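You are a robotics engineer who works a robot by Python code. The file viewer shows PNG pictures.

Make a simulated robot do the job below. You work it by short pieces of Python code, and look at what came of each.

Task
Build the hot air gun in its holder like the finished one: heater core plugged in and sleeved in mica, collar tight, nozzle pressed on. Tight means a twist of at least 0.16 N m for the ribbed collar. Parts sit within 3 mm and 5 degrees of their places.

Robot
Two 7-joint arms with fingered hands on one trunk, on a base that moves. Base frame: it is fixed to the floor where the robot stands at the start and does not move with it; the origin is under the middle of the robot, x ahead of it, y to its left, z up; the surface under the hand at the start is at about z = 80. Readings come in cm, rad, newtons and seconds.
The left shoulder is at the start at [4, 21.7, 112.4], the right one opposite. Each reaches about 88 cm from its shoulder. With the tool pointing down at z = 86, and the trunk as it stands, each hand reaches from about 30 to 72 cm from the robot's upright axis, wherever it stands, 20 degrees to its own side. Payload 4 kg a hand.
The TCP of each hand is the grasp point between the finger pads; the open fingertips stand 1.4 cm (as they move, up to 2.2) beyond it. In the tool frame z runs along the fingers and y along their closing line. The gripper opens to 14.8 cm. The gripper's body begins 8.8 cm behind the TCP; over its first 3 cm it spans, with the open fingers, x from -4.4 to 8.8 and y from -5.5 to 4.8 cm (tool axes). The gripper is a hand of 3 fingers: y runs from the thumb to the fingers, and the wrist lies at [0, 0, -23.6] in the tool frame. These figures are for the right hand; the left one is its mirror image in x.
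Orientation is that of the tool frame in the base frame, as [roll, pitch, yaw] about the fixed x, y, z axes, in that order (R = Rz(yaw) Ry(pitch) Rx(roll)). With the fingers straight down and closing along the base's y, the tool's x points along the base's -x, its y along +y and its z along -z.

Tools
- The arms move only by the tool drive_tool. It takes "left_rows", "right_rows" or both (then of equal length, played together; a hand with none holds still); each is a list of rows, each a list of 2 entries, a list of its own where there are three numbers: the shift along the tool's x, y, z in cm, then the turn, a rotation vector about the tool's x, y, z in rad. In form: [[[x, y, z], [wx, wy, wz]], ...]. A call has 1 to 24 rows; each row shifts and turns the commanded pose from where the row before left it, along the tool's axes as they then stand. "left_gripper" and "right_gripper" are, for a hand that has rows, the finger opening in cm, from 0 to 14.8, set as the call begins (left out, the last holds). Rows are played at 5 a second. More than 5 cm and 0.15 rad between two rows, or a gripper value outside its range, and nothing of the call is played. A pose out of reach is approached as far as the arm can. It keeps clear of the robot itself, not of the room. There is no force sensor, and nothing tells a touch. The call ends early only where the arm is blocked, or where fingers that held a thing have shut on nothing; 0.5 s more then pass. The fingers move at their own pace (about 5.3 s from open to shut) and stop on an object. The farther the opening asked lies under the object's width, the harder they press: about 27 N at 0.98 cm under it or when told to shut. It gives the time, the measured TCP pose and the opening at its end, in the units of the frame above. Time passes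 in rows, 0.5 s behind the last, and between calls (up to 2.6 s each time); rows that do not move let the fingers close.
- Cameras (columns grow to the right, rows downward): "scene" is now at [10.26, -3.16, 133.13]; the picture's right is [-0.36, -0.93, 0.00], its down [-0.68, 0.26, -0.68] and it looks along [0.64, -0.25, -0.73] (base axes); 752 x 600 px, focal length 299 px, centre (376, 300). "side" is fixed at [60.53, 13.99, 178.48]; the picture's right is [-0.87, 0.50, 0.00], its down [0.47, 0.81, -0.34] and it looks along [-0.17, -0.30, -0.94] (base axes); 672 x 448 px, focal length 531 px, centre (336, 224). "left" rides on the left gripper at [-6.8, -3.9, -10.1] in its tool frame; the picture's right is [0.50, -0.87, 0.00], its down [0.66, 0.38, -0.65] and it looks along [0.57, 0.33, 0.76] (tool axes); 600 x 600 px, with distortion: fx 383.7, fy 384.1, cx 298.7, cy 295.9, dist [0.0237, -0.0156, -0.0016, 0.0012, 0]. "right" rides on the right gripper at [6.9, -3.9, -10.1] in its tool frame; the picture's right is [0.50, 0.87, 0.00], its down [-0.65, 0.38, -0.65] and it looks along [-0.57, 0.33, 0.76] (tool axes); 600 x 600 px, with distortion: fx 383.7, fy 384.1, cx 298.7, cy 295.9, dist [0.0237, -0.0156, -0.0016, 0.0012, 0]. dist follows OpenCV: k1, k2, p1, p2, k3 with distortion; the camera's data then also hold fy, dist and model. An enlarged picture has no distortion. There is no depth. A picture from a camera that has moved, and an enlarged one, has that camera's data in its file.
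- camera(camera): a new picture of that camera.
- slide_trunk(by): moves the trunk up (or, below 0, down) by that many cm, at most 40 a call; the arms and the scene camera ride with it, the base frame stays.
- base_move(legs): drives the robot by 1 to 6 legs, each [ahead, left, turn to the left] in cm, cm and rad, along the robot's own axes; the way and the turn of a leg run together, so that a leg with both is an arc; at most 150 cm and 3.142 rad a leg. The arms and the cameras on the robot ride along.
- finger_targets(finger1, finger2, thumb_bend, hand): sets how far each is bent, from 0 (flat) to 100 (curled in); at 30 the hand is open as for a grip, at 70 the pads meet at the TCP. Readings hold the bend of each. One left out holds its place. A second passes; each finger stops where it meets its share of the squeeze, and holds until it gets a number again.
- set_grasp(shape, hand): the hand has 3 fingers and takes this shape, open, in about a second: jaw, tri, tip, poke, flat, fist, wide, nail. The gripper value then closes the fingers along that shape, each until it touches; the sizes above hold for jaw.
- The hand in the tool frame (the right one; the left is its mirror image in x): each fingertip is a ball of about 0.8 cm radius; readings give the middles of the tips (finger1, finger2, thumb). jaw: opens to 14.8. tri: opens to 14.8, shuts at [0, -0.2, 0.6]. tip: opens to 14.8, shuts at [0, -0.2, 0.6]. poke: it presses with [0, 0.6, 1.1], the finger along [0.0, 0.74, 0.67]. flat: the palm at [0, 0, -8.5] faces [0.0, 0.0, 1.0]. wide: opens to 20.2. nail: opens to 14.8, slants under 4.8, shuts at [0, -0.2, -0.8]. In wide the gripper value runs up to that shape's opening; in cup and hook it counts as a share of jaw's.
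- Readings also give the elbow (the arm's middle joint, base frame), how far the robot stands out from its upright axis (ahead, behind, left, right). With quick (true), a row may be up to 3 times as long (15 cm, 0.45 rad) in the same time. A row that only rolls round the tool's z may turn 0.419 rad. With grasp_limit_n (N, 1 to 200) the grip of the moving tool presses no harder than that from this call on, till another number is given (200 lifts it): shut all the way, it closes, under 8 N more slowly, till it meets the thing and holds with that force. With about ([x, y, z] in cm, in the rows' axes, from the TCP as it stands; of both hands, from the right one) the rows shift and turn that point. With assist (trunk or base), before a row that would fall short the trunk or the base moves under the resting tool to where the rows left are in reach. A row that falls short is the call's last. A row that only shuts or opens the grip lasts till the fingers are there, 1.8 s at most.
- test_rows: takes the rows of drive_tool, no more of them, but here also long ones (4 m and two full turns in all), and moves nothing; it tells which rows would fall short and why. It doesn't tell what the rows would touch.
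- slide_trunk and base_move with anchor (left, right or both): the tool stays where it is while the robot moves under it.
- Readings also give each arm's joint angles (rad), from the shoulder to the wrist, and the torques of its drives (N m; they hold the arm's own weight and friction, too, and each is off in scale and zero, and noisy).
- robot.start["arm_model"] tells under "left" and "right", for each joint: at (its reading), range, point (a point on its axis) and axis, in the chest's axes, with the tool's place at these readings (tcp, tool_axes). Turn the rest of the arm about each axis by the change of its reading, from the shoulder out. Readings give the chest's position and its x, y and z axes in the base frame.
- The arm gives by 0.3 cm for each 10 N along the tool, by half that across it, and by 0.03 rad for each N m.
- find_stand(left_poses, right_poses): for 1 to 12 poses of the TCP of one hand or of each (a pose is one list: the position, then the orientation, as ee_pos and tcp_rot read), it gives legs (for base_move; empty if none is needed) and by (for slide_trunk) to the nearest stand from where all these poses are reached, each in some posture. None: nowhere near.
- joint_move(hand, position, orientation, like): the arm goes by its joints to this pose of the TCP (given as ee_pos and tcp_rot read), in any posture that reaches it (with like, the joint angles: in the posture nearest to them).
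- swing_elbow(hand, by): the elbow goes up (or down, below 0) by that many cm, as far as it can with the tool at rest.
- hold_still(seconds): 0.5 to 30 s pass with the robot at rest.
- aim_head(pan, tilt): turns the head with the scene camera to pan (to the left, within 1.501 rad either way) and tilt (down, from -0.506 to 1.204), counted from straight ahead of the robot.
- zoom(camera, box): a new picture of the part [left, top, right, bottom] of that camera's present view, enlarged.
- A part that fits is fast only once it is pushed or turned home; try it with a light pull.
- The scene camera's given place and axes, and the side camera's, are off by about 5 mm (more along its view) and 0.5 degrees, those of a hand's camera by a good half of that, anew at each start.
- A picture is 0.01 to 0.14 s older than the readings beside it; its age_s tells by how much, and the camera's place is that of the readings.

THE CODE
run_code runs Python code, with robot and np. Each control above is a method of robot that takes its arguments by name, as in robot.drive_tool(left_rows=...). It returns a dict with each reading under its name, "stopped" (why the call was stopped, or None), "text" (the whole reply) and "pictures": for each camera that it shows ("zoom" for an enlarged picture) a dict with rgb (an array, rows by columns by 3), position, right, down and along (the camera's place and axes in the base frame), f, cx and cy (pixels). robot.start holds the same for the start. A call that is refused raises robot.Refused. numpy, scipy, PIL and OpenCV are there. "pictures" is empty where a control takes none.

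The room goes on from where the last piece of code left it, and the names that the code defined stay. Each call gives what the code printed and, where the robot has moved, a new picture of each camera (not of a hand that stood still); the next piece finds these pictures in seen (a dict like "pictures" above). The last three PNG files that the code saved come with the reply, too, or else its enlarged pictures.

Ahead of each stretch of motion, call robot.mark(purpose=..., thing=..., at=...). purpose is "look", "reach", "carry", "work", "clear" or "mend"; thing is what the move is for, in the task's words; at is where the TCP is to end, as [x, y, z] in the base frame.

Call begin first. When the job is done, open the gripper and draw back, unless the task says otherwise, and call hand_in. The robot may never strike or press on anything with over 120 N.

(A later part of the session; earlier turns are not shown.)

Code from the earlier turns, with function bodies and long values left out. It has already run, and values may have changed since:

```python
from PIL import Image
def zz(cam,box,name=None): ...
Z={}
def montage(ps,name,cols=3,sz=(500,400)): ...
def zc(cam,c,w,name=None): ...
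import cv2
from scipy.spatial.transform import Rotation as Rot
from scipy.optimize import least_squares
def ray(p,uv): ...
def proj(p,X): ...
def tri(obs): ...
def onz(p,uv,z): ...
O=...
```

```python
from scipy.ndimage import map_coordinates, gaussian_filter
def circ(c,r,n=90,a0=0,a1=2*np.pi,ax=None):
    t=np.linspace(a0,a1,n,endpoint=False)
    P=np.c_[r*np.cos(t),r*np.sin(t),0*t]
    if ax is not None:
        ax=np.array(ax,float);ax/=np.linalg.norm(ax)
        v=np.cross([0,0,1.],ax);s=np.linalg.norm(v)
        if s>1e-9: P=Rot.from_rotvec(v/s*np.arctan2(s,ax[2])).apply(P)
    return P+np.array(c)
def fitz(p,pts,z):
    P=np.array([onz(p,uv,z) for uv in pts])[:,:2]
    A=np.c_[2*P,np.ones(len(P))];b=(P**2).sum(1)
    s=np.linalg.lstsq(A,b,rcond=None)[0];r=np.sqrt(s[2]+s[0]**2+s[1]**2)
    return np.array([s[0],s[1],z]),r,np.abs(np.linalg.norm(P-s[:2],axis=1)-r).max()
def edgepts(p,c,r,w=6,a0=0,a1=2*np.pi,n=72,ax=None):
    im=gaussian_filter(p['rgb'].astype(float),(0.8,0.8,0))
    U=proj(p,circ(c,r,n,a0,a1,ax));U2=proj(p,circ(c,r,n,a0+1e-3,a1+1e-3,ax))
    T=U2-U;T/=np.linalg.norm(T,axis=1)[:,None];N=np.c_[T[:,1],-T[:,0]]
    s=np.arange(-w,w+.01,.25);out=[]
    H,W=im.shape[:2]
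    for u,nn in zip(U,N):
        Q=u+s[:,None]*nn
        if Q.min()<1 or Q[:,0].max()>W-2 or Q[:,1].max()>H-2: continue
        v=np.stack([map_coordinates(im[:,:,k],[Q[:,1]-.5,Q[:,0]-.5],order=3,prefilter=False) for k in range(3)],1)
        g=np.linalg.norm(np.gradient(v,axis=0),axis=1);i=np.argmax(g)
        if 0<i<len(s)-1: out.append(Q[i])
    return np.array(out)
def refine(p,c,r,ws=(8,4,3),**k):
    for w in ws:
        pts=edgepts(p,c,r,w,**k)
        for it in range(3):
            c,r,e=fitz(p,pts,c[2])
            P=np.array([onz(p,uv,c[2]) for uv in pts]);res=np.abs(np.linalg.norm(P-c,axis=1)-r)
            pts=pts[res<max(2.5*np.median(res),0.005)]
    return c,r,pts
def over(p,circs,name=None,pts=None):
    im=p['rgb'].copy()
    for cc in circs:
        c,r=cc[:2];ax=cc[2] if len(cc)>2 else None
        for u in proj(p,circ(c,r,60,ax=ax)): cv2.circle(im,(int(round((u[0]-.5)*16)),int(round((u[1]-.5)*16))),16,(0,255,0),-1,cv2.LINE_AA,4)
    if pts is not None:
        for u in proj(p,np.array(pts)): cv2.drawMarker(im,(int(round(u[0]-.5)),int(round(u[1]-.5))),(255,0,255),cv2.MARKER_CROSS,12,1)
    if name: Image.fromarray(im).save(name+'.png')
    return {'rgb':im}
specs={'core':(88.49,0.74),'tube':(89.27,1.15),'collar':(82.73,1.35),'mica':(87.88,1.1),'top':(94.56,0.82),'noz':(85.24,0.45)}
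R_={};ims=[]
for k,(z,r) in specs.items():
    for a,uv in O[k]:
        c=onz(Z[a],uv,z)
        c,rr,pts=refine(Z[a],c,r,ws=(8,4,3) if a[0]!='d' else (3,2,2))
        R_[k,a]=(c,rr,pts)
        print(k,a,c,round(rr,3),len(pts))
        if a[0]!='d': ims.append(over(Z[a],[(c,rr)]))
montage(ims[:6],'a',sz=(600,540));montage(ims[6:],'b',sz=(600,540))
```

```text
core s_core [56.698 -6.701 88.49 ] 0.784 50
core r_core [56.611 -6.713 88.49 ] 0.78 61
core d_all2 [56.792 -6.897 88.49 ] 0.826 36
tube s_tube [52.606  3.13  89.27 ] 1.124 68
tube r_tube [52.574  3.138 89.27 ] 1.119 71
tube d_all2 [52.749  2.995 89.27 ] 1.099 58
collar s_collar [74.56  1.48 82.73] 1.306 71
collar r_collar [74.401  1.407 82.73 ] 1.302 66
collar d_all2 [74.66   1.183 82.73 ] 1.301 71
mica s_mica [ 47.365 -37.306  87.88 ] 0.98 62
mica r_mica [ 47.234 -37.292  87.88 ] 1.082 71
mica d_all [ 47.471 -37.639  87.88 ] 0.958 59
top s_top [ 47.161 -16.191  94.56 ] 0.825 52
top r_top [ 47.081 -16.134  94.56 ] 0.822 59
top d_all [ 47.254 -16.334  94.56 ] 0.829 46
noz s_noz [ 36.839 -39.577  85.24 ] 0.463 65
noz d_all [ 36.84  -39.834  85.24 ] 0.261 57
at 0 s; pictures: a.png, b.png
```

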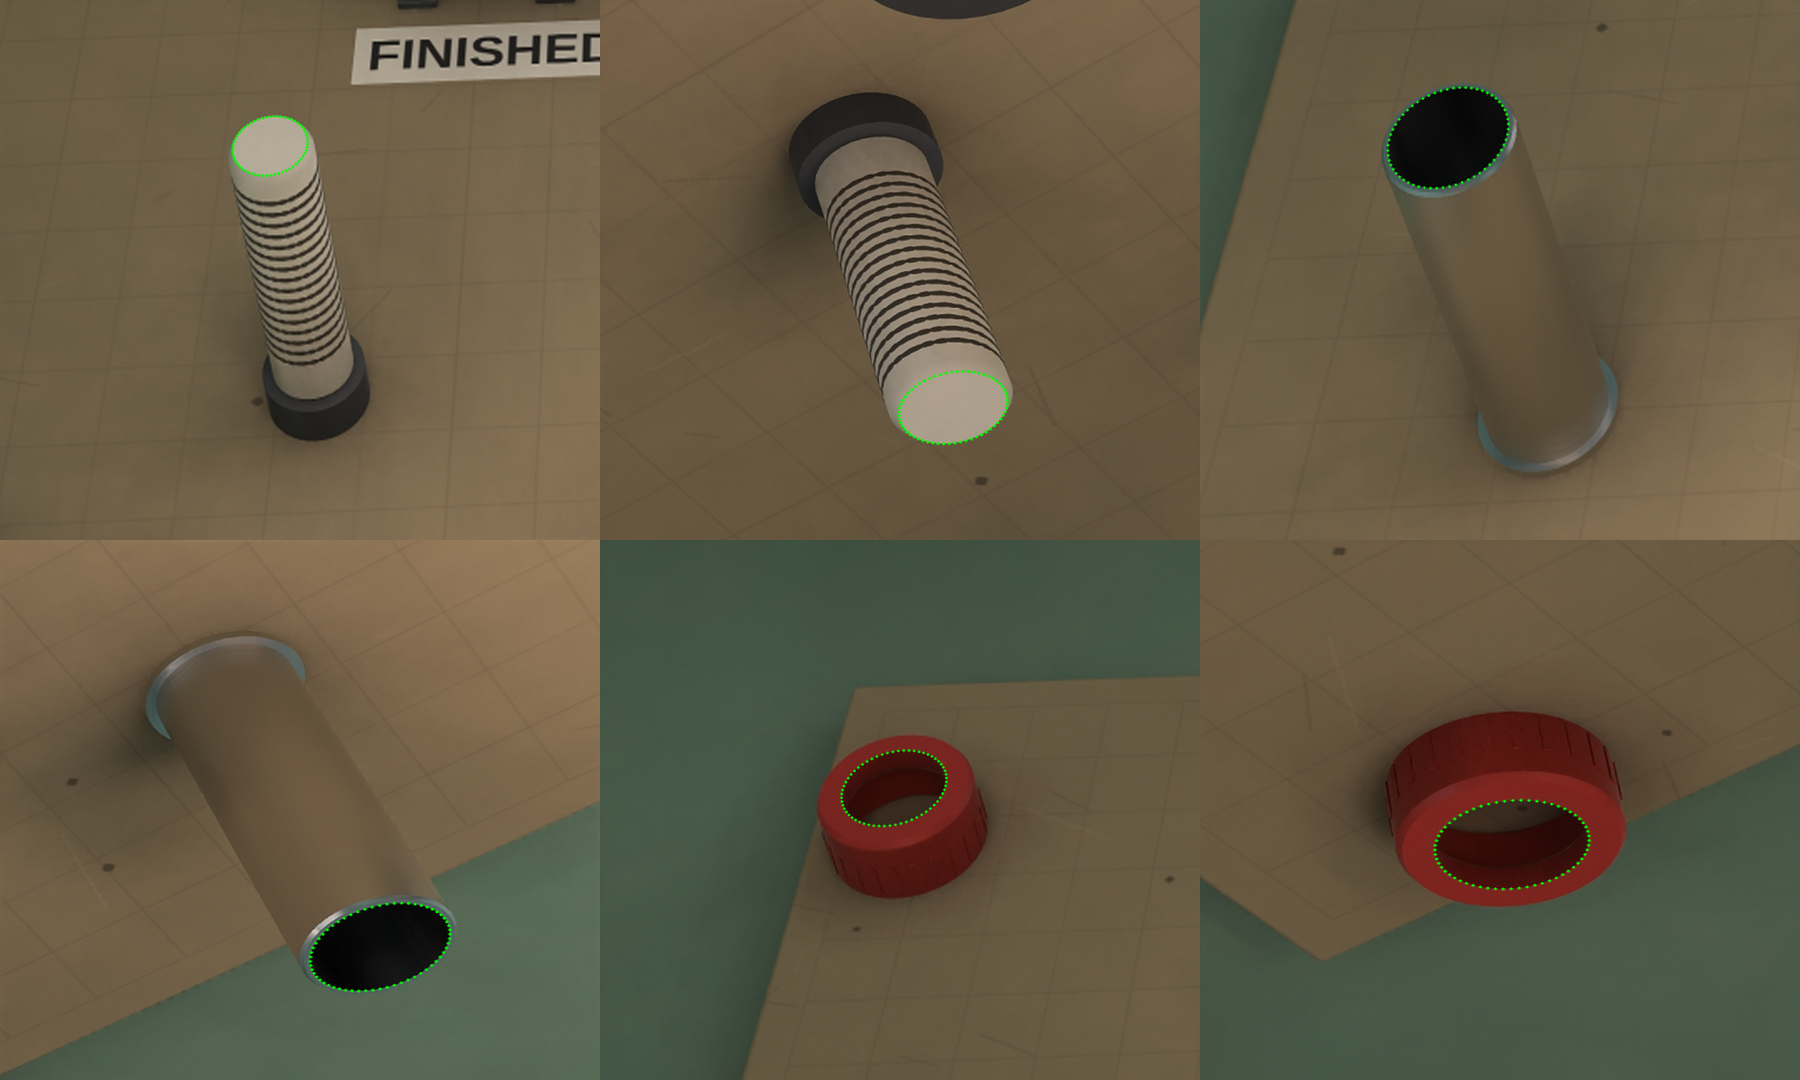

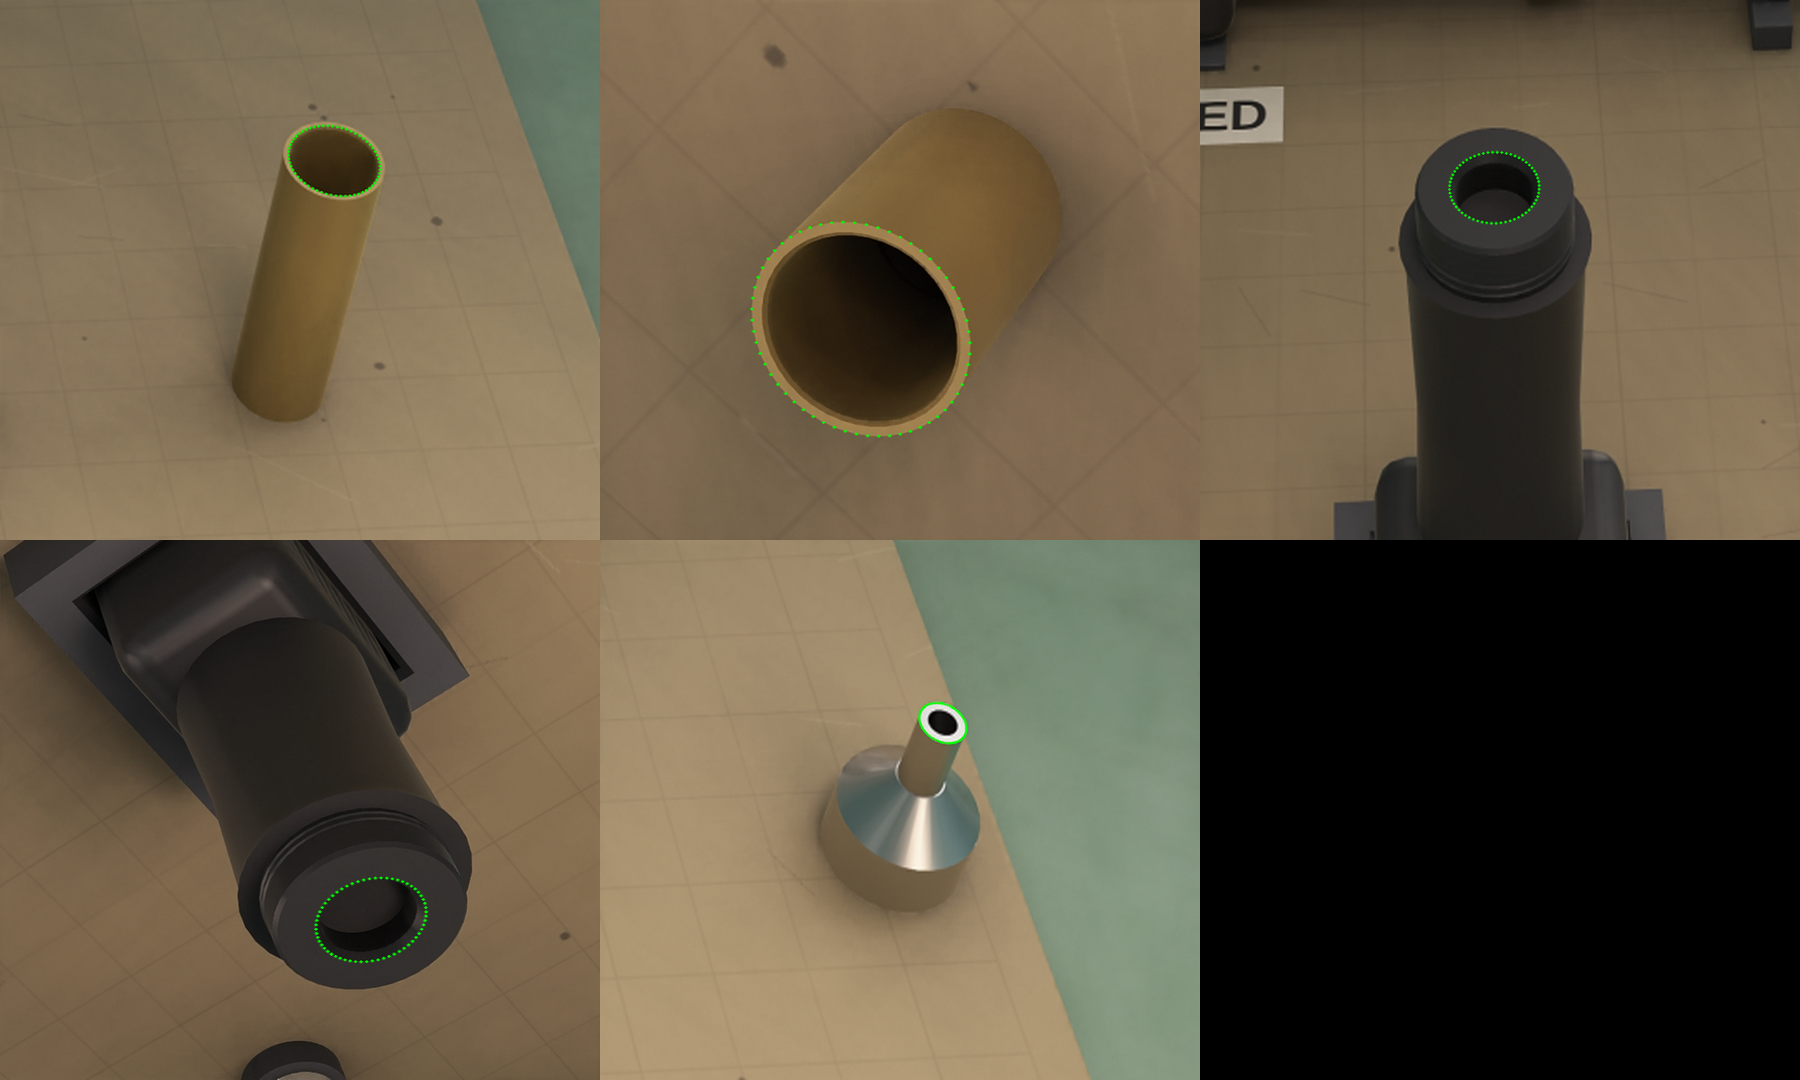

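```python
def prof(p,xy,pts,z0=85):
    def f(v):
        return [np.linalg.norm(onz(p,uv,v[0])[:2]-xy[:2])-v[1] for uv in pts]
    best=None
    for z in np.arange(80,112,2.):
        s=least_squares(f,[z,1.0])
        if best is None or s.cost<best.cost: best=s
    return best.x,np.abs(best.fun).max().round(3)
c=R_['core','s_core'][0]
print('core base bottom',prof(Z['s_core'],c,[(336,457),(360,483),(395,489),(440,474),(463,440)]))
print('core base top',prof(Z['s_core'],c,[(329,420),(345,449),(385,459),(430,447),(458,410),(443,376)]))
print('core body bottom',prof(Z['s_core'],c,[(342,418),(360,438),(388,443),(422,433),(443,405)]))
c=R_['core','r_core'][0]
print('core base bottom',prof(Z['r_core'],c,[(189,165),(215,119),(268,102),(310,114),(328,135)]))
print('core base top',prof(Z['r_core'],c,[(198,200),(225,153),(280,135),(325,150),(343,185),(220,240)]))
print('core body bottom',prof(Z['r_core'],c,[(215,200),(240,164),(280,152),(315,162),(329,180)]))
c=R_['tube','s_tube'][0]
print('tube flange top',prof(Z['s_tube'],c,[(349,475),(372,513),(420,525),(480,507),(523,445),(503,398)]))
print('tube flange bot',prof(Z['s_tube'],c,[(352,495),(380,523),(425,532),(485,511),(524,458)]))
print('tube body bot',prof(Z['s_tube'],c,[(362,482),(385,506),(422,513),(475,496),(509,448)]))
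c=R_['collar','s_collar'][0]
print('collar bot',prof(Z['s_collar'],c,[(298,372),(330,392),(375,397),(440,378),(484,330)]))
print('collar top out',prof(Z['s_collar'],c,[(273,300),(300,337),(350,346),(420,328),(470,275)]))
c=R_['mica','s_mica'][0]
print('mica bot',prof(Z['s_mica'],c,[(291,425),(315,457),(355,468),(385,464),(403,447)]))
c=R_['noz','s_noz'][0]
print('noz bot',prof(Z['s_noz'],c,[(277,325),(310,385),(380,412),(425,403),(447,378)]))
print('noz shoulder',prof(Z['s_noz'],c,[(297,280),(330,339),(400,366),(455,355),(476,315),(345,228)]))
print('noz neck',prof(Z['s_noz'],c,[(374,257),(385,277),(407,284),(428,277)]))
c=R_['top','s_top'][0]
print('top outer',prof(Z['s_top'],c,[(273,210),(369,143),(465,205),(370,276),(300,258)]))
print('shoulder',prof(Z['s_top'],c,[(249,270),(290,333),(370,353),(450,331),(491,265)]))
print('hole floor',prof(Z['s_top'],c,[(328,230),(345,215),(370,209),(395,215),(412,229)]))
print('hole rim',prof(Z['s_top'],c,[(322,213),(340,189),(370,181),(400,189),(417,212)]))
print('thread bot',prof(Z['s_top'],c,[(272,262),(305,302),(370,319),(435,301),(469,255)]))
# finished gun along axis
fin={'tip':[(Z['b'],(662,259)),(Z['r_fin'],(63,104)),(Z['d_fin'],(304,35))]}
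print(tri(fin['tip']))
X,_=tri(fin['tip']);zf=X[2]
for n,uv in dict(tip=(662,259),neck=(622,260),sh=(603,262),nb=(568,263),ct=(416,268),cb=(375,269),shd=(365,269),blk=(186,273),end=(60,277)).items():
    P=onz(Z['b'],uv,zf);print(n,P,np.linalg.norm(P-onz(Z['b'],(662,259),zf)).round(2))
Z['s_fin1']=zc('scene',(392,262),60,'a')
```

```text
core base bottom (array([133.13 ,  46.572]), np.float64(0.0))
core base top (array([133.13 ,  46.572]), np.float64(0.0))
core body bottom (array([133.13 ,  46.572]), np.float64(0.0))
core base bottom (array([124.71 ,  34.381]), np.float64(0.0))
core base top (array([124.71 ,  34.381]), np.float64(0.0))
core body bottom (array([124.71 ,  34.381]), np.float64(0.0))
tube flange top (array([133.13 ,  42.811]), np.float64(0.0))
tube flange bot (array([133.13 ,  42.811]), np.float64(0.0))
tube body bot (array([133.13 ,  42.811]), np.float64(0.0))
collar bot (array([133.13 ,  64.468]), np.float64(0.0))
collar top out (array([133.13 ,  64.468]), np.float64(0.0))
mica bot (array([133.13 ,  50.426]), np.float64(0.0))
noz bot (array([133.13 ,  45.085]), np.float64(0.0))
noz shoulder (array([133.13 ,  45.085]), np.float64(0.0))
noz neck (array([133.13 ,  45.085]), np.float64(0.0))
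top outer (array([133.13 ,  39.135]), np.float64(0.0))
shoulder (array([133.13 ,  39.135]), np.float64(0.0))
hole floor (array([133.13 ,  39.135]), np.float64(0.0))
hole rim (array([133.13 ,  39.135]), np.float64(0.0))
thread bot (array([133.13 ,  39.135]), np.float64(0.0))
(array([ 62.587, -34.778,  83.399]), [0.11, 0.2, 0.26])
tip [ 62.598 -34.664  83.399] 0.0
neck [ 63.115 -33.159  83.399] 1.59
sh [ 63.276 -32.404  83.399] 2.36
nb [ 63.72  -31.086  83.399] 3.75
ct [ 65.607 -25.367  83.399] 9.77
cb [ 66.135 -23.837  83.399] 11.39
shd [ 66.277 -23.47   83.399] 11.78
blk [ 68.593 -16.818  83.399] 18.83
end [ 70.147 -12.135  83.399] 23.76
at 0 s; pictures: a.png
```

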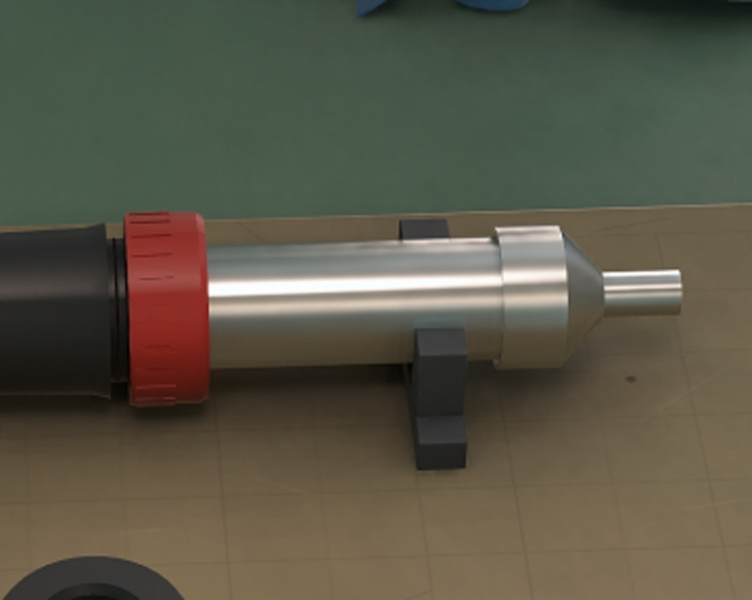

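```python
def prof(p,xy,pts,z0=85):
    def f(v):
        return [np.linalg.norm(onz(p,uv,v[0])[:2]-xy[:2])-v[1] for uv in pts]
    best=None
    for z in np.arange(80,110,1.):
        s=least_squares(f,[z,1.0],bounds=([75,0],[112,3]))
        if best is None or s.cost<best.cost: best=s
    return best.x,float(np.abs(best.fun).max().round(3))
c=R_['core','s_core'][0]
print('core base bottom',prof(Z['s_core'],c,[(336,457),(360,483),(395,489),(440,474),(463,440)]))
print('core base top',prof(Z['s_core'],c,[(329,420),(345,449),(385,459),(430,447),(458,410),(443,376)]))
print('core body bottom',prof(Z['s_core'],c,[(342,418),(360,438),(388,443),(422,433),(443,405)]))
c=R_['core','r_core'][0]
print('core base bottom',prof(Z['r_core'],c,[(189,165),(215,119),(268,102),(310,114),(328,135)]))
print('core base top',prof(Z['r_core'],c,[(198,200),(225,153),(280,135),(325,150),(343,185),(220,240)]))
print('core body bottom',prof(Z['r_core'],c,[(215,200),(240,164),(280,152),(315,162),(329,180)]))
c=R_['tube','s_tube'][0]
print('tube flange top',prof(Z['s_tube'],c,[(349,475),(372,513),(420,525),(480,507),(523,445),(503,398)]))
print('tube flange bot',prof(Z['s_tube'],c,[(352,495),(380,523),(425,532),(485,511),(524,458)]))
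print('tube body bot',prof(Z['s_tube'],c,[(362,482),(385,506),(422,513),(475,496),(509,448)]))
c=R_['collar','s_collar'][0]
print('collar bot',prof(Z['s_collar'],c,[(298,372),(330,392),(375,397),(440,378),(484,330)]))
print('collar top out',prof(Z['s_collar'],c,[(273,300),(300,337),(350,346),(420,328),(470,275)]))
c=R_['mica','s_mica'][0]
print('mica bot',prof(Z['s_mica'],c,[(291,425),(315,457),(355,468),(385,464),(403,447)]))
c=R_['noz','s_noz'][0]
print('noz bot',prof(Z['s_noz'],c,[(277,325),(310,385),(380,412),(425,403),(447,378)]))
print('noz shoulder',prof(Z['s_noz'],c,[(297,280),(330,339),(400,366),(455,355),(476,315),(345,228)]))
print('noz neck',prof(Z['s_noz'],c,[(374,257),(385,277),(407,284),(428,277)]))
c=R_['top','s_top'][0]
print('top outer',prof(Z['s_top'],c,[(273,210),(369,143),(465,205),(370,276),(300,258)]))
print('shoulder',prof(Z['s_top'],c,[(249,270),(290,333),(370,353),(450,331),(491,265)]))
print('hole floor',prof(Z['s_top'],c,[(328,230),(345,215),(370,209),(395,215),(412,229)]))
print('hole rim',prof(Z['s_top'],c,[(322,213),(340,189),(370,181),(400,189),(417,212)]))
print('thread bot',prof(Z['s_top'],c,[(272,262),(305,302),(370,319),(435,301),(469,255)]))
Z['s_lh']=zz('scene',[150,120,370,320],'a')
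Z['s_rh']=zz('scene',[400,30,630,230],'b')
Z['d_rh']=zz('side',[210,0,390,120],'c')
```

```text
core base bottom (array([81.316,  1.17 ]), 0.021)
core base top (array([82.121,  1.158]), 0.02)
core body bottom (array([82.289,  0.919]), 0.005)
core base bottom (array([81.217,  1.132]), 0.019)
core base top (array([82.157,  1.148]), 0.022)
core body bottom (array([82.302,  0.921]), 0.013)
tube flange top (array([81.408,  1.445]), 0.013)
tube flange bot (array([81.259,  1.468]), 0.03)
tube body bot (array([81.472,  1.247]), 0.023)
collar bot (array([81.167,  1.974]), 0.006)
collar top out (array([82.551,  1.962]), 0.031)
mica bot (array([81.476,  1.066]), 0.016)
noz bot (array([81.404,  1.421]), 0.017)
noz shoulder (array([82.751,  1.46 ]), 0.014)
noz neck (array([83.658,  0.454]), 0.012)
top outer (array([94.549,  1.402]), 0.018)
shoulder (array([93.369,  1.803]), 0.008)
hole floor (array([93.875,  0.667]), 0.008)
hole rim (array([94.428,  0.698]), 0.008)
thread bot (array([93.753,  1.476]), 0.008)
at 0 s; pictures: a.png, b.png, c.png
```

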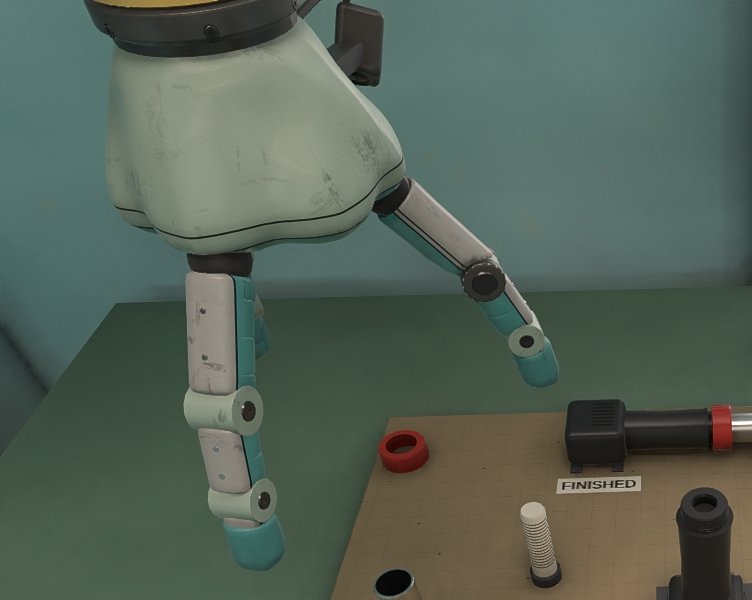

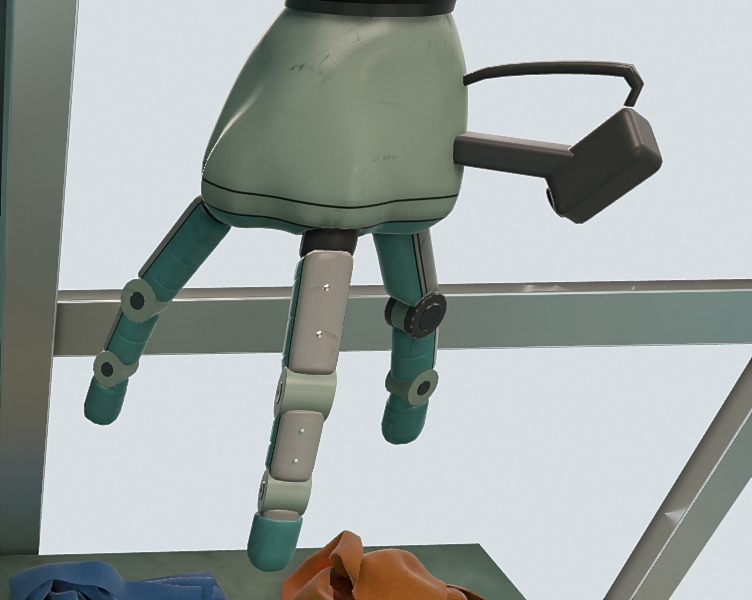

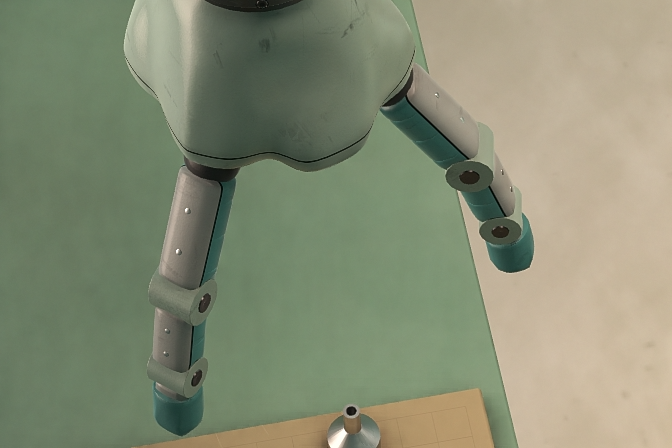

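```python
import time
def Rdown(psi): return Rot.from_euler('xyz',[np.pi,0,np.pi+psi])
def pose(p,psi): return list(map(float,p))+list(map(float,Rdown(psi).as_euler('xyz')))
S=robot.start
cmd={h:[np.array(S[h+'_ee_pos'],float),Rot.from_euler('xyz',S[h+'_tcp_rot'])] for h in('left','right')}
def torows(p0,R0,poses):
    rows=[]
    for p,R in poses:
        rows.append([list(map(float,R0.inv().apply(np.array(p)-p0))),list(map(float,(R0.inv()*R).as_rotvec()))])
        p0,R0=np.array(p,float),R
    return rows
d=np.radians
L=[([56.7,-6.7,87.5],-50),([47.2,-16.2,104],-50),([47.2,-16.2,100],-50),([52.6,3.1,88],-50),([47.2,-16.2,111],-50),([74.5,1.4,83],-50),([47.2,-16.2,95.5],-50)]
Rr=[([47.3,-37.3,87],70),([47.2,-16.2,109],70),([47.2,-16.2,100],70),([36.8,-39.6,83],70)]
try:
    r=robot.find_stand(left_poses=[pose(p,d(a)) for p,a in L],right_poses=[pose(p,d(a)) for p,a in Rr]);print(r['text'])
except Exception as e: print(e)
r=robot.test_rows(left_rows=torows(*cmd['left'],[(p,Rdown(d(a))) for p,a in [L[0],L[3],L[5]]]));print(r['text'])
r=robot.test_rows(right_rows=torows(*cmd['right'],[(p,Rdown(d(a))) for p,a in [Rr[0],Rr[3]]]));print(r['text'])
r=robot.test_rows(left_rows=torows(*cmd['left'],[(p,Rdown(d(a))) for p,a in L]),right_rows=torows(*cmd['right'],[([47.3,-37.3,92],Rdown(d(70)))]*len(L)));print(r['text'])
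```

```text
legs: [[15.0, 15.0, 0.0], [0.0, 0.0, -0.524]]
by: 0.0
left hand would fall short: row 3 (row 3: the arm is stretched; short by 9.0 cm and 0.0 rad; no clear posture reaches the last pose from here; it does with the base 20.0 cm ahead and 0.0 to the left; with assist the robot looks for a place from which the rows are in reach)
left fingertips at the last pose, as now bent (base frame): [[82.1, -1.2, 82.5], [72.9, 9.6, 82.5], [68.1, -3.7, 82.5]]
every row is in reach
right fingertips at the last pose, as now bent (base frame): [[30.5, -44.7, 82.5], [35.4, -31.3, 82.5], [44.5, -42.2, 82.5]]
left hand would fall short: row 6, 7 (row 6: joint 2 at its end (1 is at the shoulder); short by 20.4 cm and 0.0 rad; another posture of the arm reaches the last pose; with assist the robot looks for a place from which the rows are in reach)
left fingertips at the last pose, as now bent (base frame): [[54.8, -18.8, 95.0], [45.7, -8.0, 95.0], [40.8, -21.3, 95.0]]
right fingertips at the last pose, as now bent (base frame): [[41.0, -42.4, 91.5], [45.8, -29.0, 91.5], [55.0, -39.9, 91.6]]
at 0 s; pictures: scene, side
```

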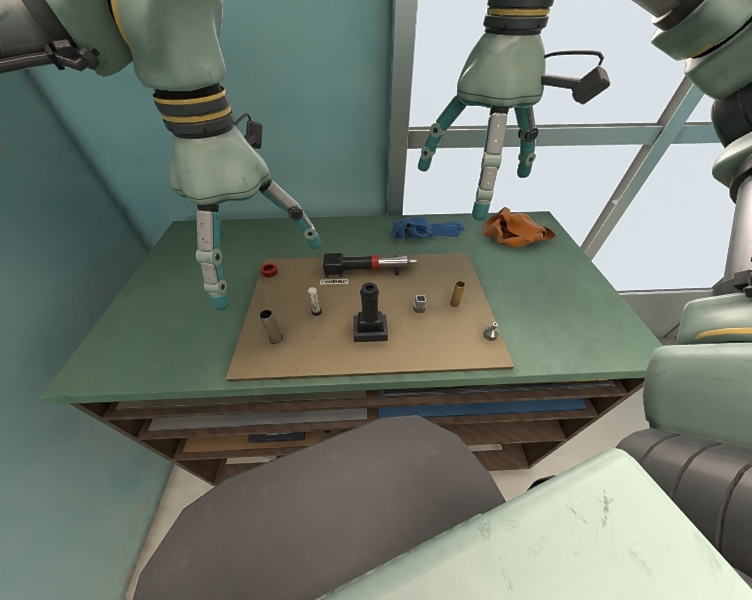

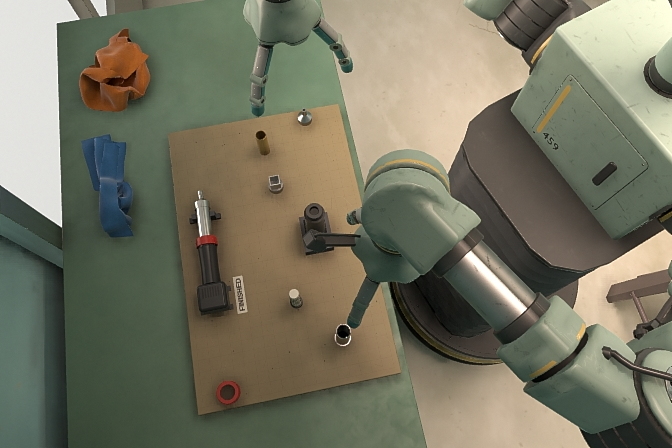

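```python
P0=S['pictures']
for n,uv in dict(fl=(42,398),fr=(645,370),bl=(172,221),br=(550,211)).items(): print(n,onz(P0['scene'],uv,80.3))
for uv in [(336,30),(352,110),(400,320),(425,446)]: print('side edge',onz(P0['side'],uv,80.3))
for uv in [(215,485),(530,469),(172,462),(128,595)]: print('floor',onz(P0['scene'],uv,0))
for uv in [(122,168),(234,386),(288,185),(499,165),(470,98),(305,240)]: print('floor L',onz(P0['left'],uv,0),onz(P0['left'],uv,25))
for uv in [(392,290),(420,340),(480,363)]: print('base side',onz(P0['side'],uv,0),onz(P0['side'],uv,25))
Z['w1']=zz('side',[330,60,672,448],'a')
Z['w2']=zz('scene',[0,330,752,600],'b')
AM=S['arm_model']
def fk(h,q):
    m=AM[h];R=np.eye(3);t=np.zeros(3);pts=[]
    for i in range(7):
        a=np.array(m['axis'][i]);a=a/np.linalg.norm(a);p=np.array(m['point'][i])
        pts.append(R@p+t)
        Ri=Rot.from_rotvec(a*(q[i]-m['at'][i])).as_matrix()
        t=t+R@(p-Ri@p);R=R@Ri
    return R@np.array(m['tcp'])+t,R@np.array(m['tool_axes']).T,np.array(pts)
def chest(x,y,th,dz=0):
    Rz=Rot.from_euler('z',th).as_matrix()
    return np.array([x,y,dz])+Rz@np.array(S['chest position']),Rz@np.array(S['chest axes']).T
def ik(h,p,R,ch,q0):
    c,A=ch;pl=A.T@(np.array(p)-c);Rl=A.T@R.as_matrix();rg=np.array(AM[h]['range'])
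    def f(q):
        t,Rm,_=fk(h,q)
        return np.r_[t-pl,30*Rot.from_matrix(Rm@Rl.T).as_rotvec(),0.1*(q-q0)]
    s=least_squares(f,np.clip(q0,rg[:,0]+.02,rg[:,1]-.02),bounds=(rg[:,0]+.01,rg[:,1]-.01))
    return s.x,np.linalg.norm(s.fun[:6]),(fk(h,s.x)[2]@A.T+c)
print(fk('left',S['left_joint angles'])[0],fk('right',S['right_joint angles'])[0])
```

```text
fl [55.445 45.631 80.3  ]
fr [ 19.208 -63.947  80.3  ]
bl [112.294  27.532  80.3  ]
br [ 73.233 -90.191  80.3  ]
side edge [ 19.185 -57.413  80.3  ]
side edge [ 26.724 -37.583  80.3  ]
side edge [41.871  5.33  80.3  ]
side edge [49.706 25.612 80.3  ]
floor [57.455 45.197  0.   ]
floor [ 17.911 -72.084   0.   ]
floor [72.342 61.269  0.   ]
floor [35.212 71.485  0.   ]
floor L [37.047 70.262  0.   ] [40.197 54.809 25.   ]
floor L [-73.663 107.816   0.   ] [-47.19   84.452  25.   ]
floor L [ 6.104 27.545  0.   ] [15.772 21.091 25.   ]
floor L [-21.45  -33.093   0.   ] [ -5.976 -26.772  25.   ]
floor L [  2.532 -29.919   0.   ] [ 12.953 -24.267  25.   ]
floor L [-15.028  33.029   0.   ] [-0.907 25.42  25.   ]
base side [ 23.478 -11.78    0.   ] [28.668 -8.17  25.   ]
base side [24.428  7.153  0.   ] [29.484  8.111 25.   ]
base side [11.532 23.174  0.   ] [18.395 21.887 25.   ]
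[44.28   1.212 -3.247] [ 41.665 -29.862   2.823]
at 0 s; pictures: a.png, b.png
```

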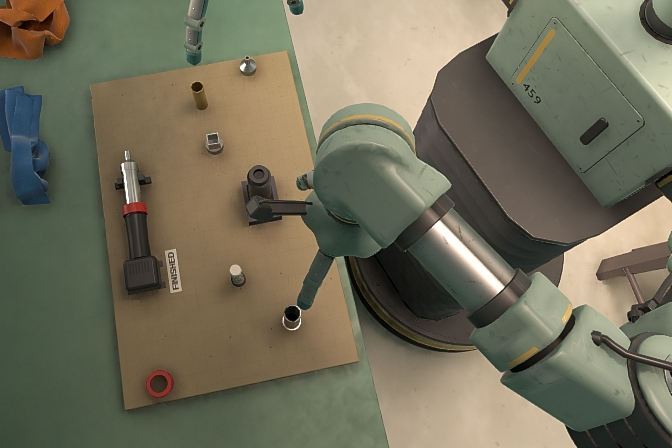

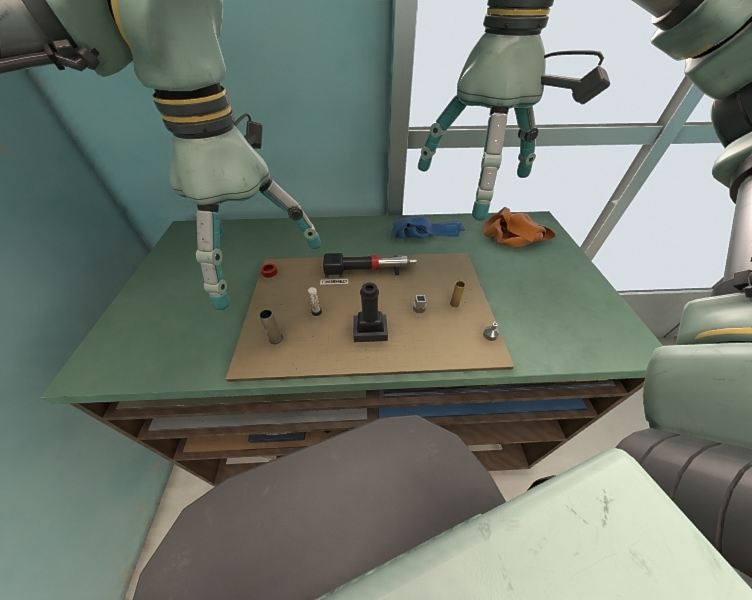

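```python
ZM=81.2
th=-0.34
matc=[onz(P0['side'],uv,ZM) for uv in [(169,133),(338,104),(401,373),(199,414)]]
print(np.array(matc))
matpoly=np.array(matc)[:,:2].astype(np.float32)
def inmat(P,m=0.5): return cv2.pointPolygonTest(matpoly,(float(P[0]),float(P[1])),True)>m
def dots(p):
    im=p['rgb'].astype(float);g=np.log(im.mean(2)+5);H,W=g.shape
    o,dd=ray(p,(W/2,H/2))
    if dd[2]>-0.2: return []
    D=(onz(p,(W/2,H/2),ZM)-o)@p['along'];s=max(0.06*p['f']/D,1.2)
    r=gaussian_filter(g,2.5*s)-gaussian_filter(g,0.8*s)
    from scipy.ndimage import maximum_filter
    pk=np.argwhere((r==maximum_filter(r,int(6*s)+1))&(r>0.045));out=[]
    for y,x in pk:
        R=int(4.0*s)+1
        if x<R or y<R or x>=W-R or y>=H-R: continue
        t=np.linspace(0,2*np.pi,24,endpoint=False)
        ring=im[(y+R*np.sin(t)).round().astype(int),(x+R*np.cos(t)).round().astype(int)]
        m=ring.mean(0)
        if ring.mean(1).std()/m.mean()>0.05: continue
        if not(1.08<m[0]/m[1]<1.4 and 1.15<m[1]/m[2]<1.7): continue
        sub=gaussian_filter(g[y-R:y+R+1,x-R:x+R+1],0.3*s);bg=np.log(m.mean()+5);dep=bg-sub[R,R]
        if dep<0.12: continue
        w=np.clip(bg-sub-0.4*dep,0,None);yy,xx=np.mgrid[-R:R+1,-R:R+1];w*=(xx*xx+yy*yy<(0.9*R)**2)
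        uv=(x+.5+(w*xx).sum()/w.sum(),y+.5+(w*yy).sum()/w.sum())
        if inmat(onz(p,uv,ZM)): out.append(uv)
    return out
VIEWS=[]
def campose(p): return {k:np.array(p[k],float) for k in('position','right','down','along')}
def scan(cam,tag,n=4):
    W,H={'scene':(752,600),'side':(672,448)}.get(cam,(600,600))
    full=robot.camera(camera=cam)['pictures'][cam];obs=[]
    w,h=W/n*1.12,H/n*1.12
    for x0 in np.linspace(0,W-w,n):
        for y0 in np.linspace(0,H-h,n):
            ok=False
            for a in np.linspace(0,1,5):
                for b in np.linspace(0,1,5):
                    uv=(x0+a*w,y0+b*h)
                    if ray(full,uv)[1][2]<-0.1 and inmat(onz(full,uv,ZM)): ok=True
            if not ok: continue
            p=zz(cam,[float(x0),float(y0),float(min(W,x0+w)),float(min(H,y0+h))])
            for uv in dots(p): obs.append(((uv[0]-p['cx'])/p['f'],(uv[1]-p['cy'])/p['f']))
    v=dict(cam=cam,tag=tag,pose=campose(full),obs=obs,named={});VIEWS.append(v);return v
t0=time.time()
for cam,n in(('scene',7),('side',6),('left',4),('right',5)):
    v=scan(cam,'start',n);print(cam,len(v['obs']),time.time()-t0)
def unit(pose): return dict(pose,f=1.,cx=0.,cy=0.)
def plotdots(views):
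    im=np.full((1000,1000,3),255,np.uint8);col={'scene':(255,0,0),'side':(0,160,0),'left':(0,0,255),'right':(0,0,0)}
    for v in views:
        for o in v['obs']:
            P=onz(unit(v['pose']),o,ZM);cv2.circle(im,(int((20-P[1])*13),int((95-P[0])*13)),3,col[v['cam']],1)
    Image.fromarray(im).save('a.png')
plotdots(VIEWS)
```

```text
[[ 62.758 -51.421  81.2  ]
 [ 28.856 -39.864  81.2  ]
 [ 46.912  13.402  81.2  ]
 [ 80.724   1.712  81.2  ]]
scene 33 6.836944341659546
side 42 14.318990707397461
left 7 18.235345363616943
right 41 28.718775033950806
at 0 s; pictures: a.png
```

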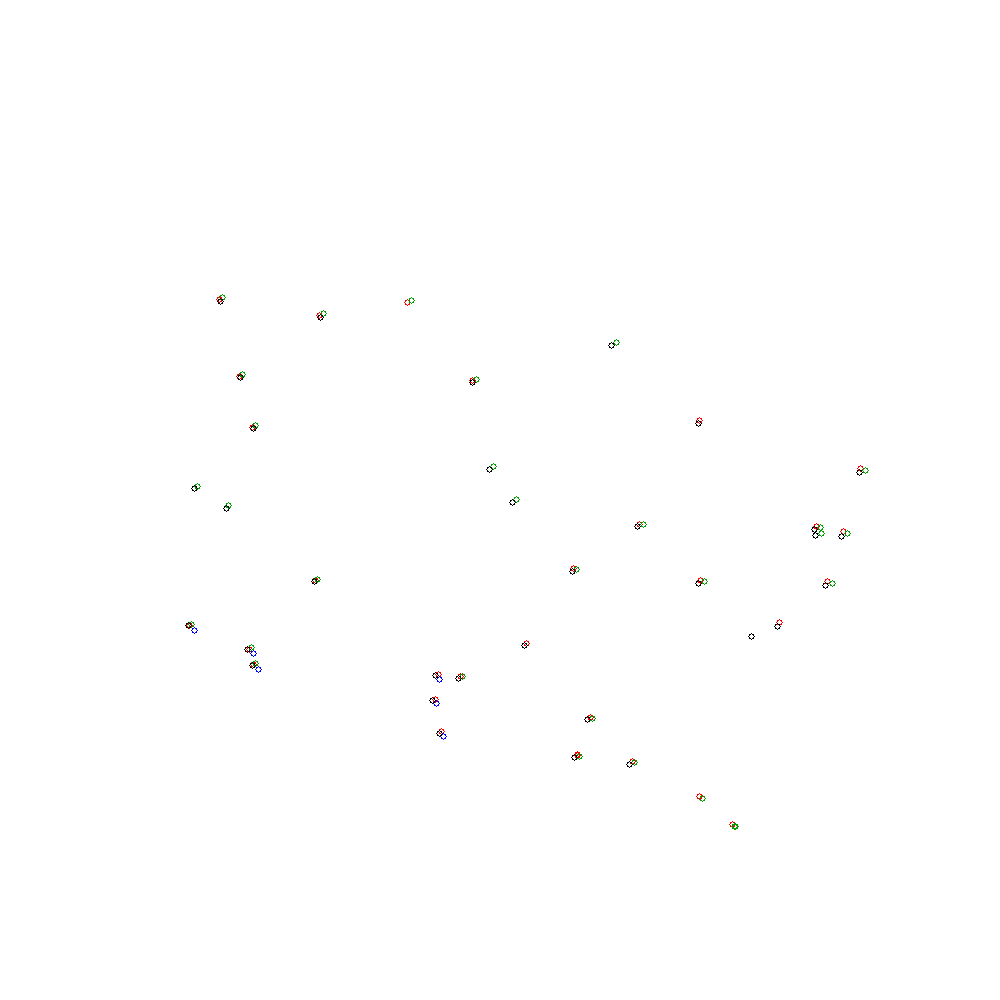

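```python
for (a,thb) in [(3.5,-0.42),(4.5,-0.38),(3,-0.48)]:
    ch=chest(a*np.cos(thb/2),a*np.sin(thb/2),thb)
    print('stand',a,thb)
    q=np.array(S['left_joint angles'])
    for p,ps in L:
        q,e,pts=ik('left',p,Rdown(d(ps)),ch,q);print(' L',p,q,round(e,2),'elbow',pts[3].round(0))
    q=np.array(S['right_joint angles'])
    for p,ps in Rr:
        q,e,pts=ik('right',p,Rdown(d(ps)),ch,q);print(' R',p,q,round(e,2),'elbow',pts[3].round(0))
```

```text
stand 3.5 -0.42
 L [56.7, -6.7, 87.5] [ 1.722  0.577 -1.843  1.698 -1.958  1.636 -1.42 ] 0.0 elbow [ 52.  20. 116.]
 L [47.2, -16.2, 104] [ 1.996  0.31  -1.686  1.653 -1.774  1.894 -1.314] 0.0 elbow [ 49.  12. 127.]
 L [47.2, -16.2, 100] [ 1.922  0.319 -1.7    1.704 -1.819  1.83  -1.246] 0.0 elbow [ 50.  12. 124.]
 L [52.6, 3.1, 88] [ 1.779  0.856 -1.88   2.042 -2.011  1.645 -1.358] 0.0 elbow [ 50.  30. 117.]
 L [47.2, -16.2, 111] [ 2.123  0.281 -1.678  1.522 -1.718  2.023 -1.465] 0.0 elbow [ 47.  11. 131.]
 L [74.5, 1.4, 83] [ 1.589  0.508 -1.884  0.861 -1.838  1.615 -2.178] 0.0 elbow [ 53.  18. 112.]
 L [47.2, -16.2, 95.5] [ 1.81   0.327 -1.683  1.744 -1.922  1.812 -1.195] 0.0 elbow [ 51.  11. 120.]
 R [47.3, -37.3, 87] [ 1.58   0.513 -1.643  1.503 -2.129  1.817  0.348] 0.0 elbow [ 22. -50. 112.]
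 R [47.2, -16.2, 109] [ 1.97   0.096 -1.497  1.399 -1.948  2.164  0.525] 0.0 elbow [ 29. -36. 127.]
 R [47.2, -16.2, 100] [ 1.789  0.124 -1.512  1.544 -2.04   2.042  0.68 ] 0.0 elbow [ 30. -38. 120.]
 R [36.8, -39.6, 83] [ 1.505  0.787 -1.67   1.905 -2.199  1.743  0.518] 0.0 elbow [ 14. -55. 110.]
stand 4.5 -0.38
 L [56.7, -6.7, 87.5] [ 1.718  0.529 -1.835  1.7   -1.957  1.635 -1.409] 0.0 elbow [ 52.  20. 116.]
 L [47.2, -16.2, 104] [ 1.992  0.263 -1.67   1.648 -1.77   1.89  -1.307] 0.0 elbow [ 49.  12. 127.]
 L [47.2, -16.2, 100] [ 1.919  0.27  -1.686  1.7   -1.816  1.827 -1.238] 0.0 elbow [ 50.  12. 124.]
 L [52.6, 3.1, 88] [ 1.771  0.807 -1.869  2.046 -2.01   1.642 -1.343] 0.0 elbow [ 50.  30. 117.]
 L [47.2, -16.2, 111] [ 2.12   0.237 -1.658  1.518 -1.712  2.018 -1.457] 0.0 elbow [ 47.  12. 131.]
 L [74.5, 1.4, 83] [ 1.588  0.467 -1.88   0.875 -1.844  1.614 -2.163] 0.0 elbow [ 53.  18. 112.]
 L [47.2, -16.2, 95.5] [ 1.807  0.278 -1.672  1.74  -1.92   1.811 -1.188] 0.0 elbow [ 51.  11. 120.]
 R [47.3, -37.3, 87] [ 1.582  0.595 -1.646  1.597 -2.132  1.814  0.402] 0.0 elbow [ 23. -51. 112.]
 R [47.2, -16.2, 109] [ 1.971  0.16  -1.488  1.489 -1.938  2.163  0.594] 0.0 elbow [ 30. -38. 127.]
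 R [47.2, -16.2, 100] [ 1.789  0.186 -1.507  1.631 -2.033  2.041  0.746] 0.0 elbow [ 32. -39. 120.]
 R [36.8, -39.6, 83] [ 1.509  0.864 -1.68   1.98  -2.204  1.736  0.56 ] 0.0 elbow [ 15. -56. 110.]
stand 3 -0.48
 L [56.7, -6.7, 87.5] [ 1.73   0.659 -1.854  1.738 -1.966  1.637 -1.403] 0.0 elbow [ 53.  20. 116.]
 L [47.2, -16.2, 104] [ 2.003  0.384 -1.699  1.694 -1.779  1.899 -1.291] 0.0 elbow [ 50.  12. 127.]
 L [47.2, -16.2, 100] [ 1.929  0.394 -1.712  1.746 -1.824  1.834 -1.223] 0.0 elbow [ 51.  12. 124.]
 L [52.6, 3.1, 88] [ 1.794  0.939 -1.896  2.073 -2.022  1.654 -1.353] 0.0 elbow [ 50.  30. 117.]
 L [47.2, -16.2, 111] [ 2.132  0.353 -1.693  1.565 -1.725  2.03  -1.441] 0.0 elbow [ 48.  11. 131.]
 L [74.5, 1.4, 83] [ 1.6    0.604 -1.894  0.927 -1.84   1.602 -2.144] 0.0 elbow [ 53.  18. 112.]
 L [47.2, -16.2, 95.5] [ 1.82   0.403 -1.698  1.786 -1.919  1.806 -1.17 ] 0.0 elbow [ 52.  11. 121.]
 R [47.3, -37.3, 87] [ 1.577  0.412 -1.641  1.406 -2.125  1.819  0.291] 0.0 elbow [ 22. -48. 112.]
 R [47.2, -16.2, 109] [ 1.971  0.012 -1.499  1.307 -1.955  2.165  0.455] 0.0 elbow [ 27. -35. 127.]
 R [47.2, -16.2, 100] [ 1.79   0.042 -1.513  1.456 -2.045  2.041  0.615] 0.0 elbow [ 29. -37. 120.]
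 R [36.8, -39.6, 83] [ 1.503  0.692 -1.661  1.829 -2.196  1.752  0.473] 0.0 elbow [ 13. -54. 110.]
at 0 s; pictures: none, as the robot has not moved
```

```python
LOG=[]
def show(r,hs=('left','right')):
    global ST
    ST=r;LOG.append({k:v for k,v in r.items() if k!='pictures'})
    print('t',r.get('clock'),'stopped:',r['stopped'])
    for h in hs:
        print(h,r[h+'_ee_pos'],r[h+'_tcp_rot'],'w',r[h+'_gripper_width'],'bend',r[h+'_bend'],'tips',r[h+'_fingertips'])
        print('   q',r[h+'_joint angles'],'tau',r[h+'_joint torques'])
robot.mark(purpose='reach',thing='heater core (face the bench so that all parts are in reach)',at=[45.0,-18.3,108.6])
r=robot.base_move(legs=[[3.5,0,-0.42]])
print(r['text']);show(r,())
```

```text
clock: 2.4
left_ee_pos: [45.13, -18.3, 108.45]
left_tcp_rot: [3.14, 0.0, 2.723]
left_gripper_width: 14.78
left_shape: jaw
left_bend: [30.0, 30.0, 30.0]
left_fingertips: [[-7.08, 4.08, 0.58], [7.16, 4.16, 0.53], [-0.07, -8.18, 0.56]]
left_joint angles: [2.053, 0.241, -1.607, 1.587, -1.775, 2.014, -0.887]
left_joint torques: [14.45, -0.71, 7.74, -4.67, 0.34, -0.08, -0.12]
left_elbow: [47.78, 9.52, 129.06]
right_ee_pos: [30.13, -45.69, 114.7]
right_tcp_rot: [3.139, -0.003, 2.723]
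right_gripper_width: 14.81
right_shape: jaw
right_bend: [30.0, 30.0, 30.0]
right_fingertips: [[7.16, 4.08, 0.59], [-7.06, 4.1, 0.6], [-0.06, -8.22, 0.54]]
right_joint angles: [2.169, 0.899, -1.567, 1.723, -2.152, 2.578, 1.445]
right_joint torques: [15.63, -6.01, 7.69, -1.96, -0.06, -0.03, 0.02]
right_elbow: [6.52, -54.96, 126.54]
trunk travel left (down, up): [-29.4, 21.2]
robot x, y, heading: [3.26, -0.67, -0.42]
stands out: [54.7, 27.6, 33.2, 55.3]
chest position: [3.92, -1.08, 112.39]
chest axes: [[0.9135, -0.4068, -0.0042], [0.4068, 0.9135, 0.0011], [0.0034, -0.0028, 1.0]]
head pan, tilt: [-0.37, 0.815]
t 2.4 stopped: None
at 2 s; pictures: scene, right, left, side
```

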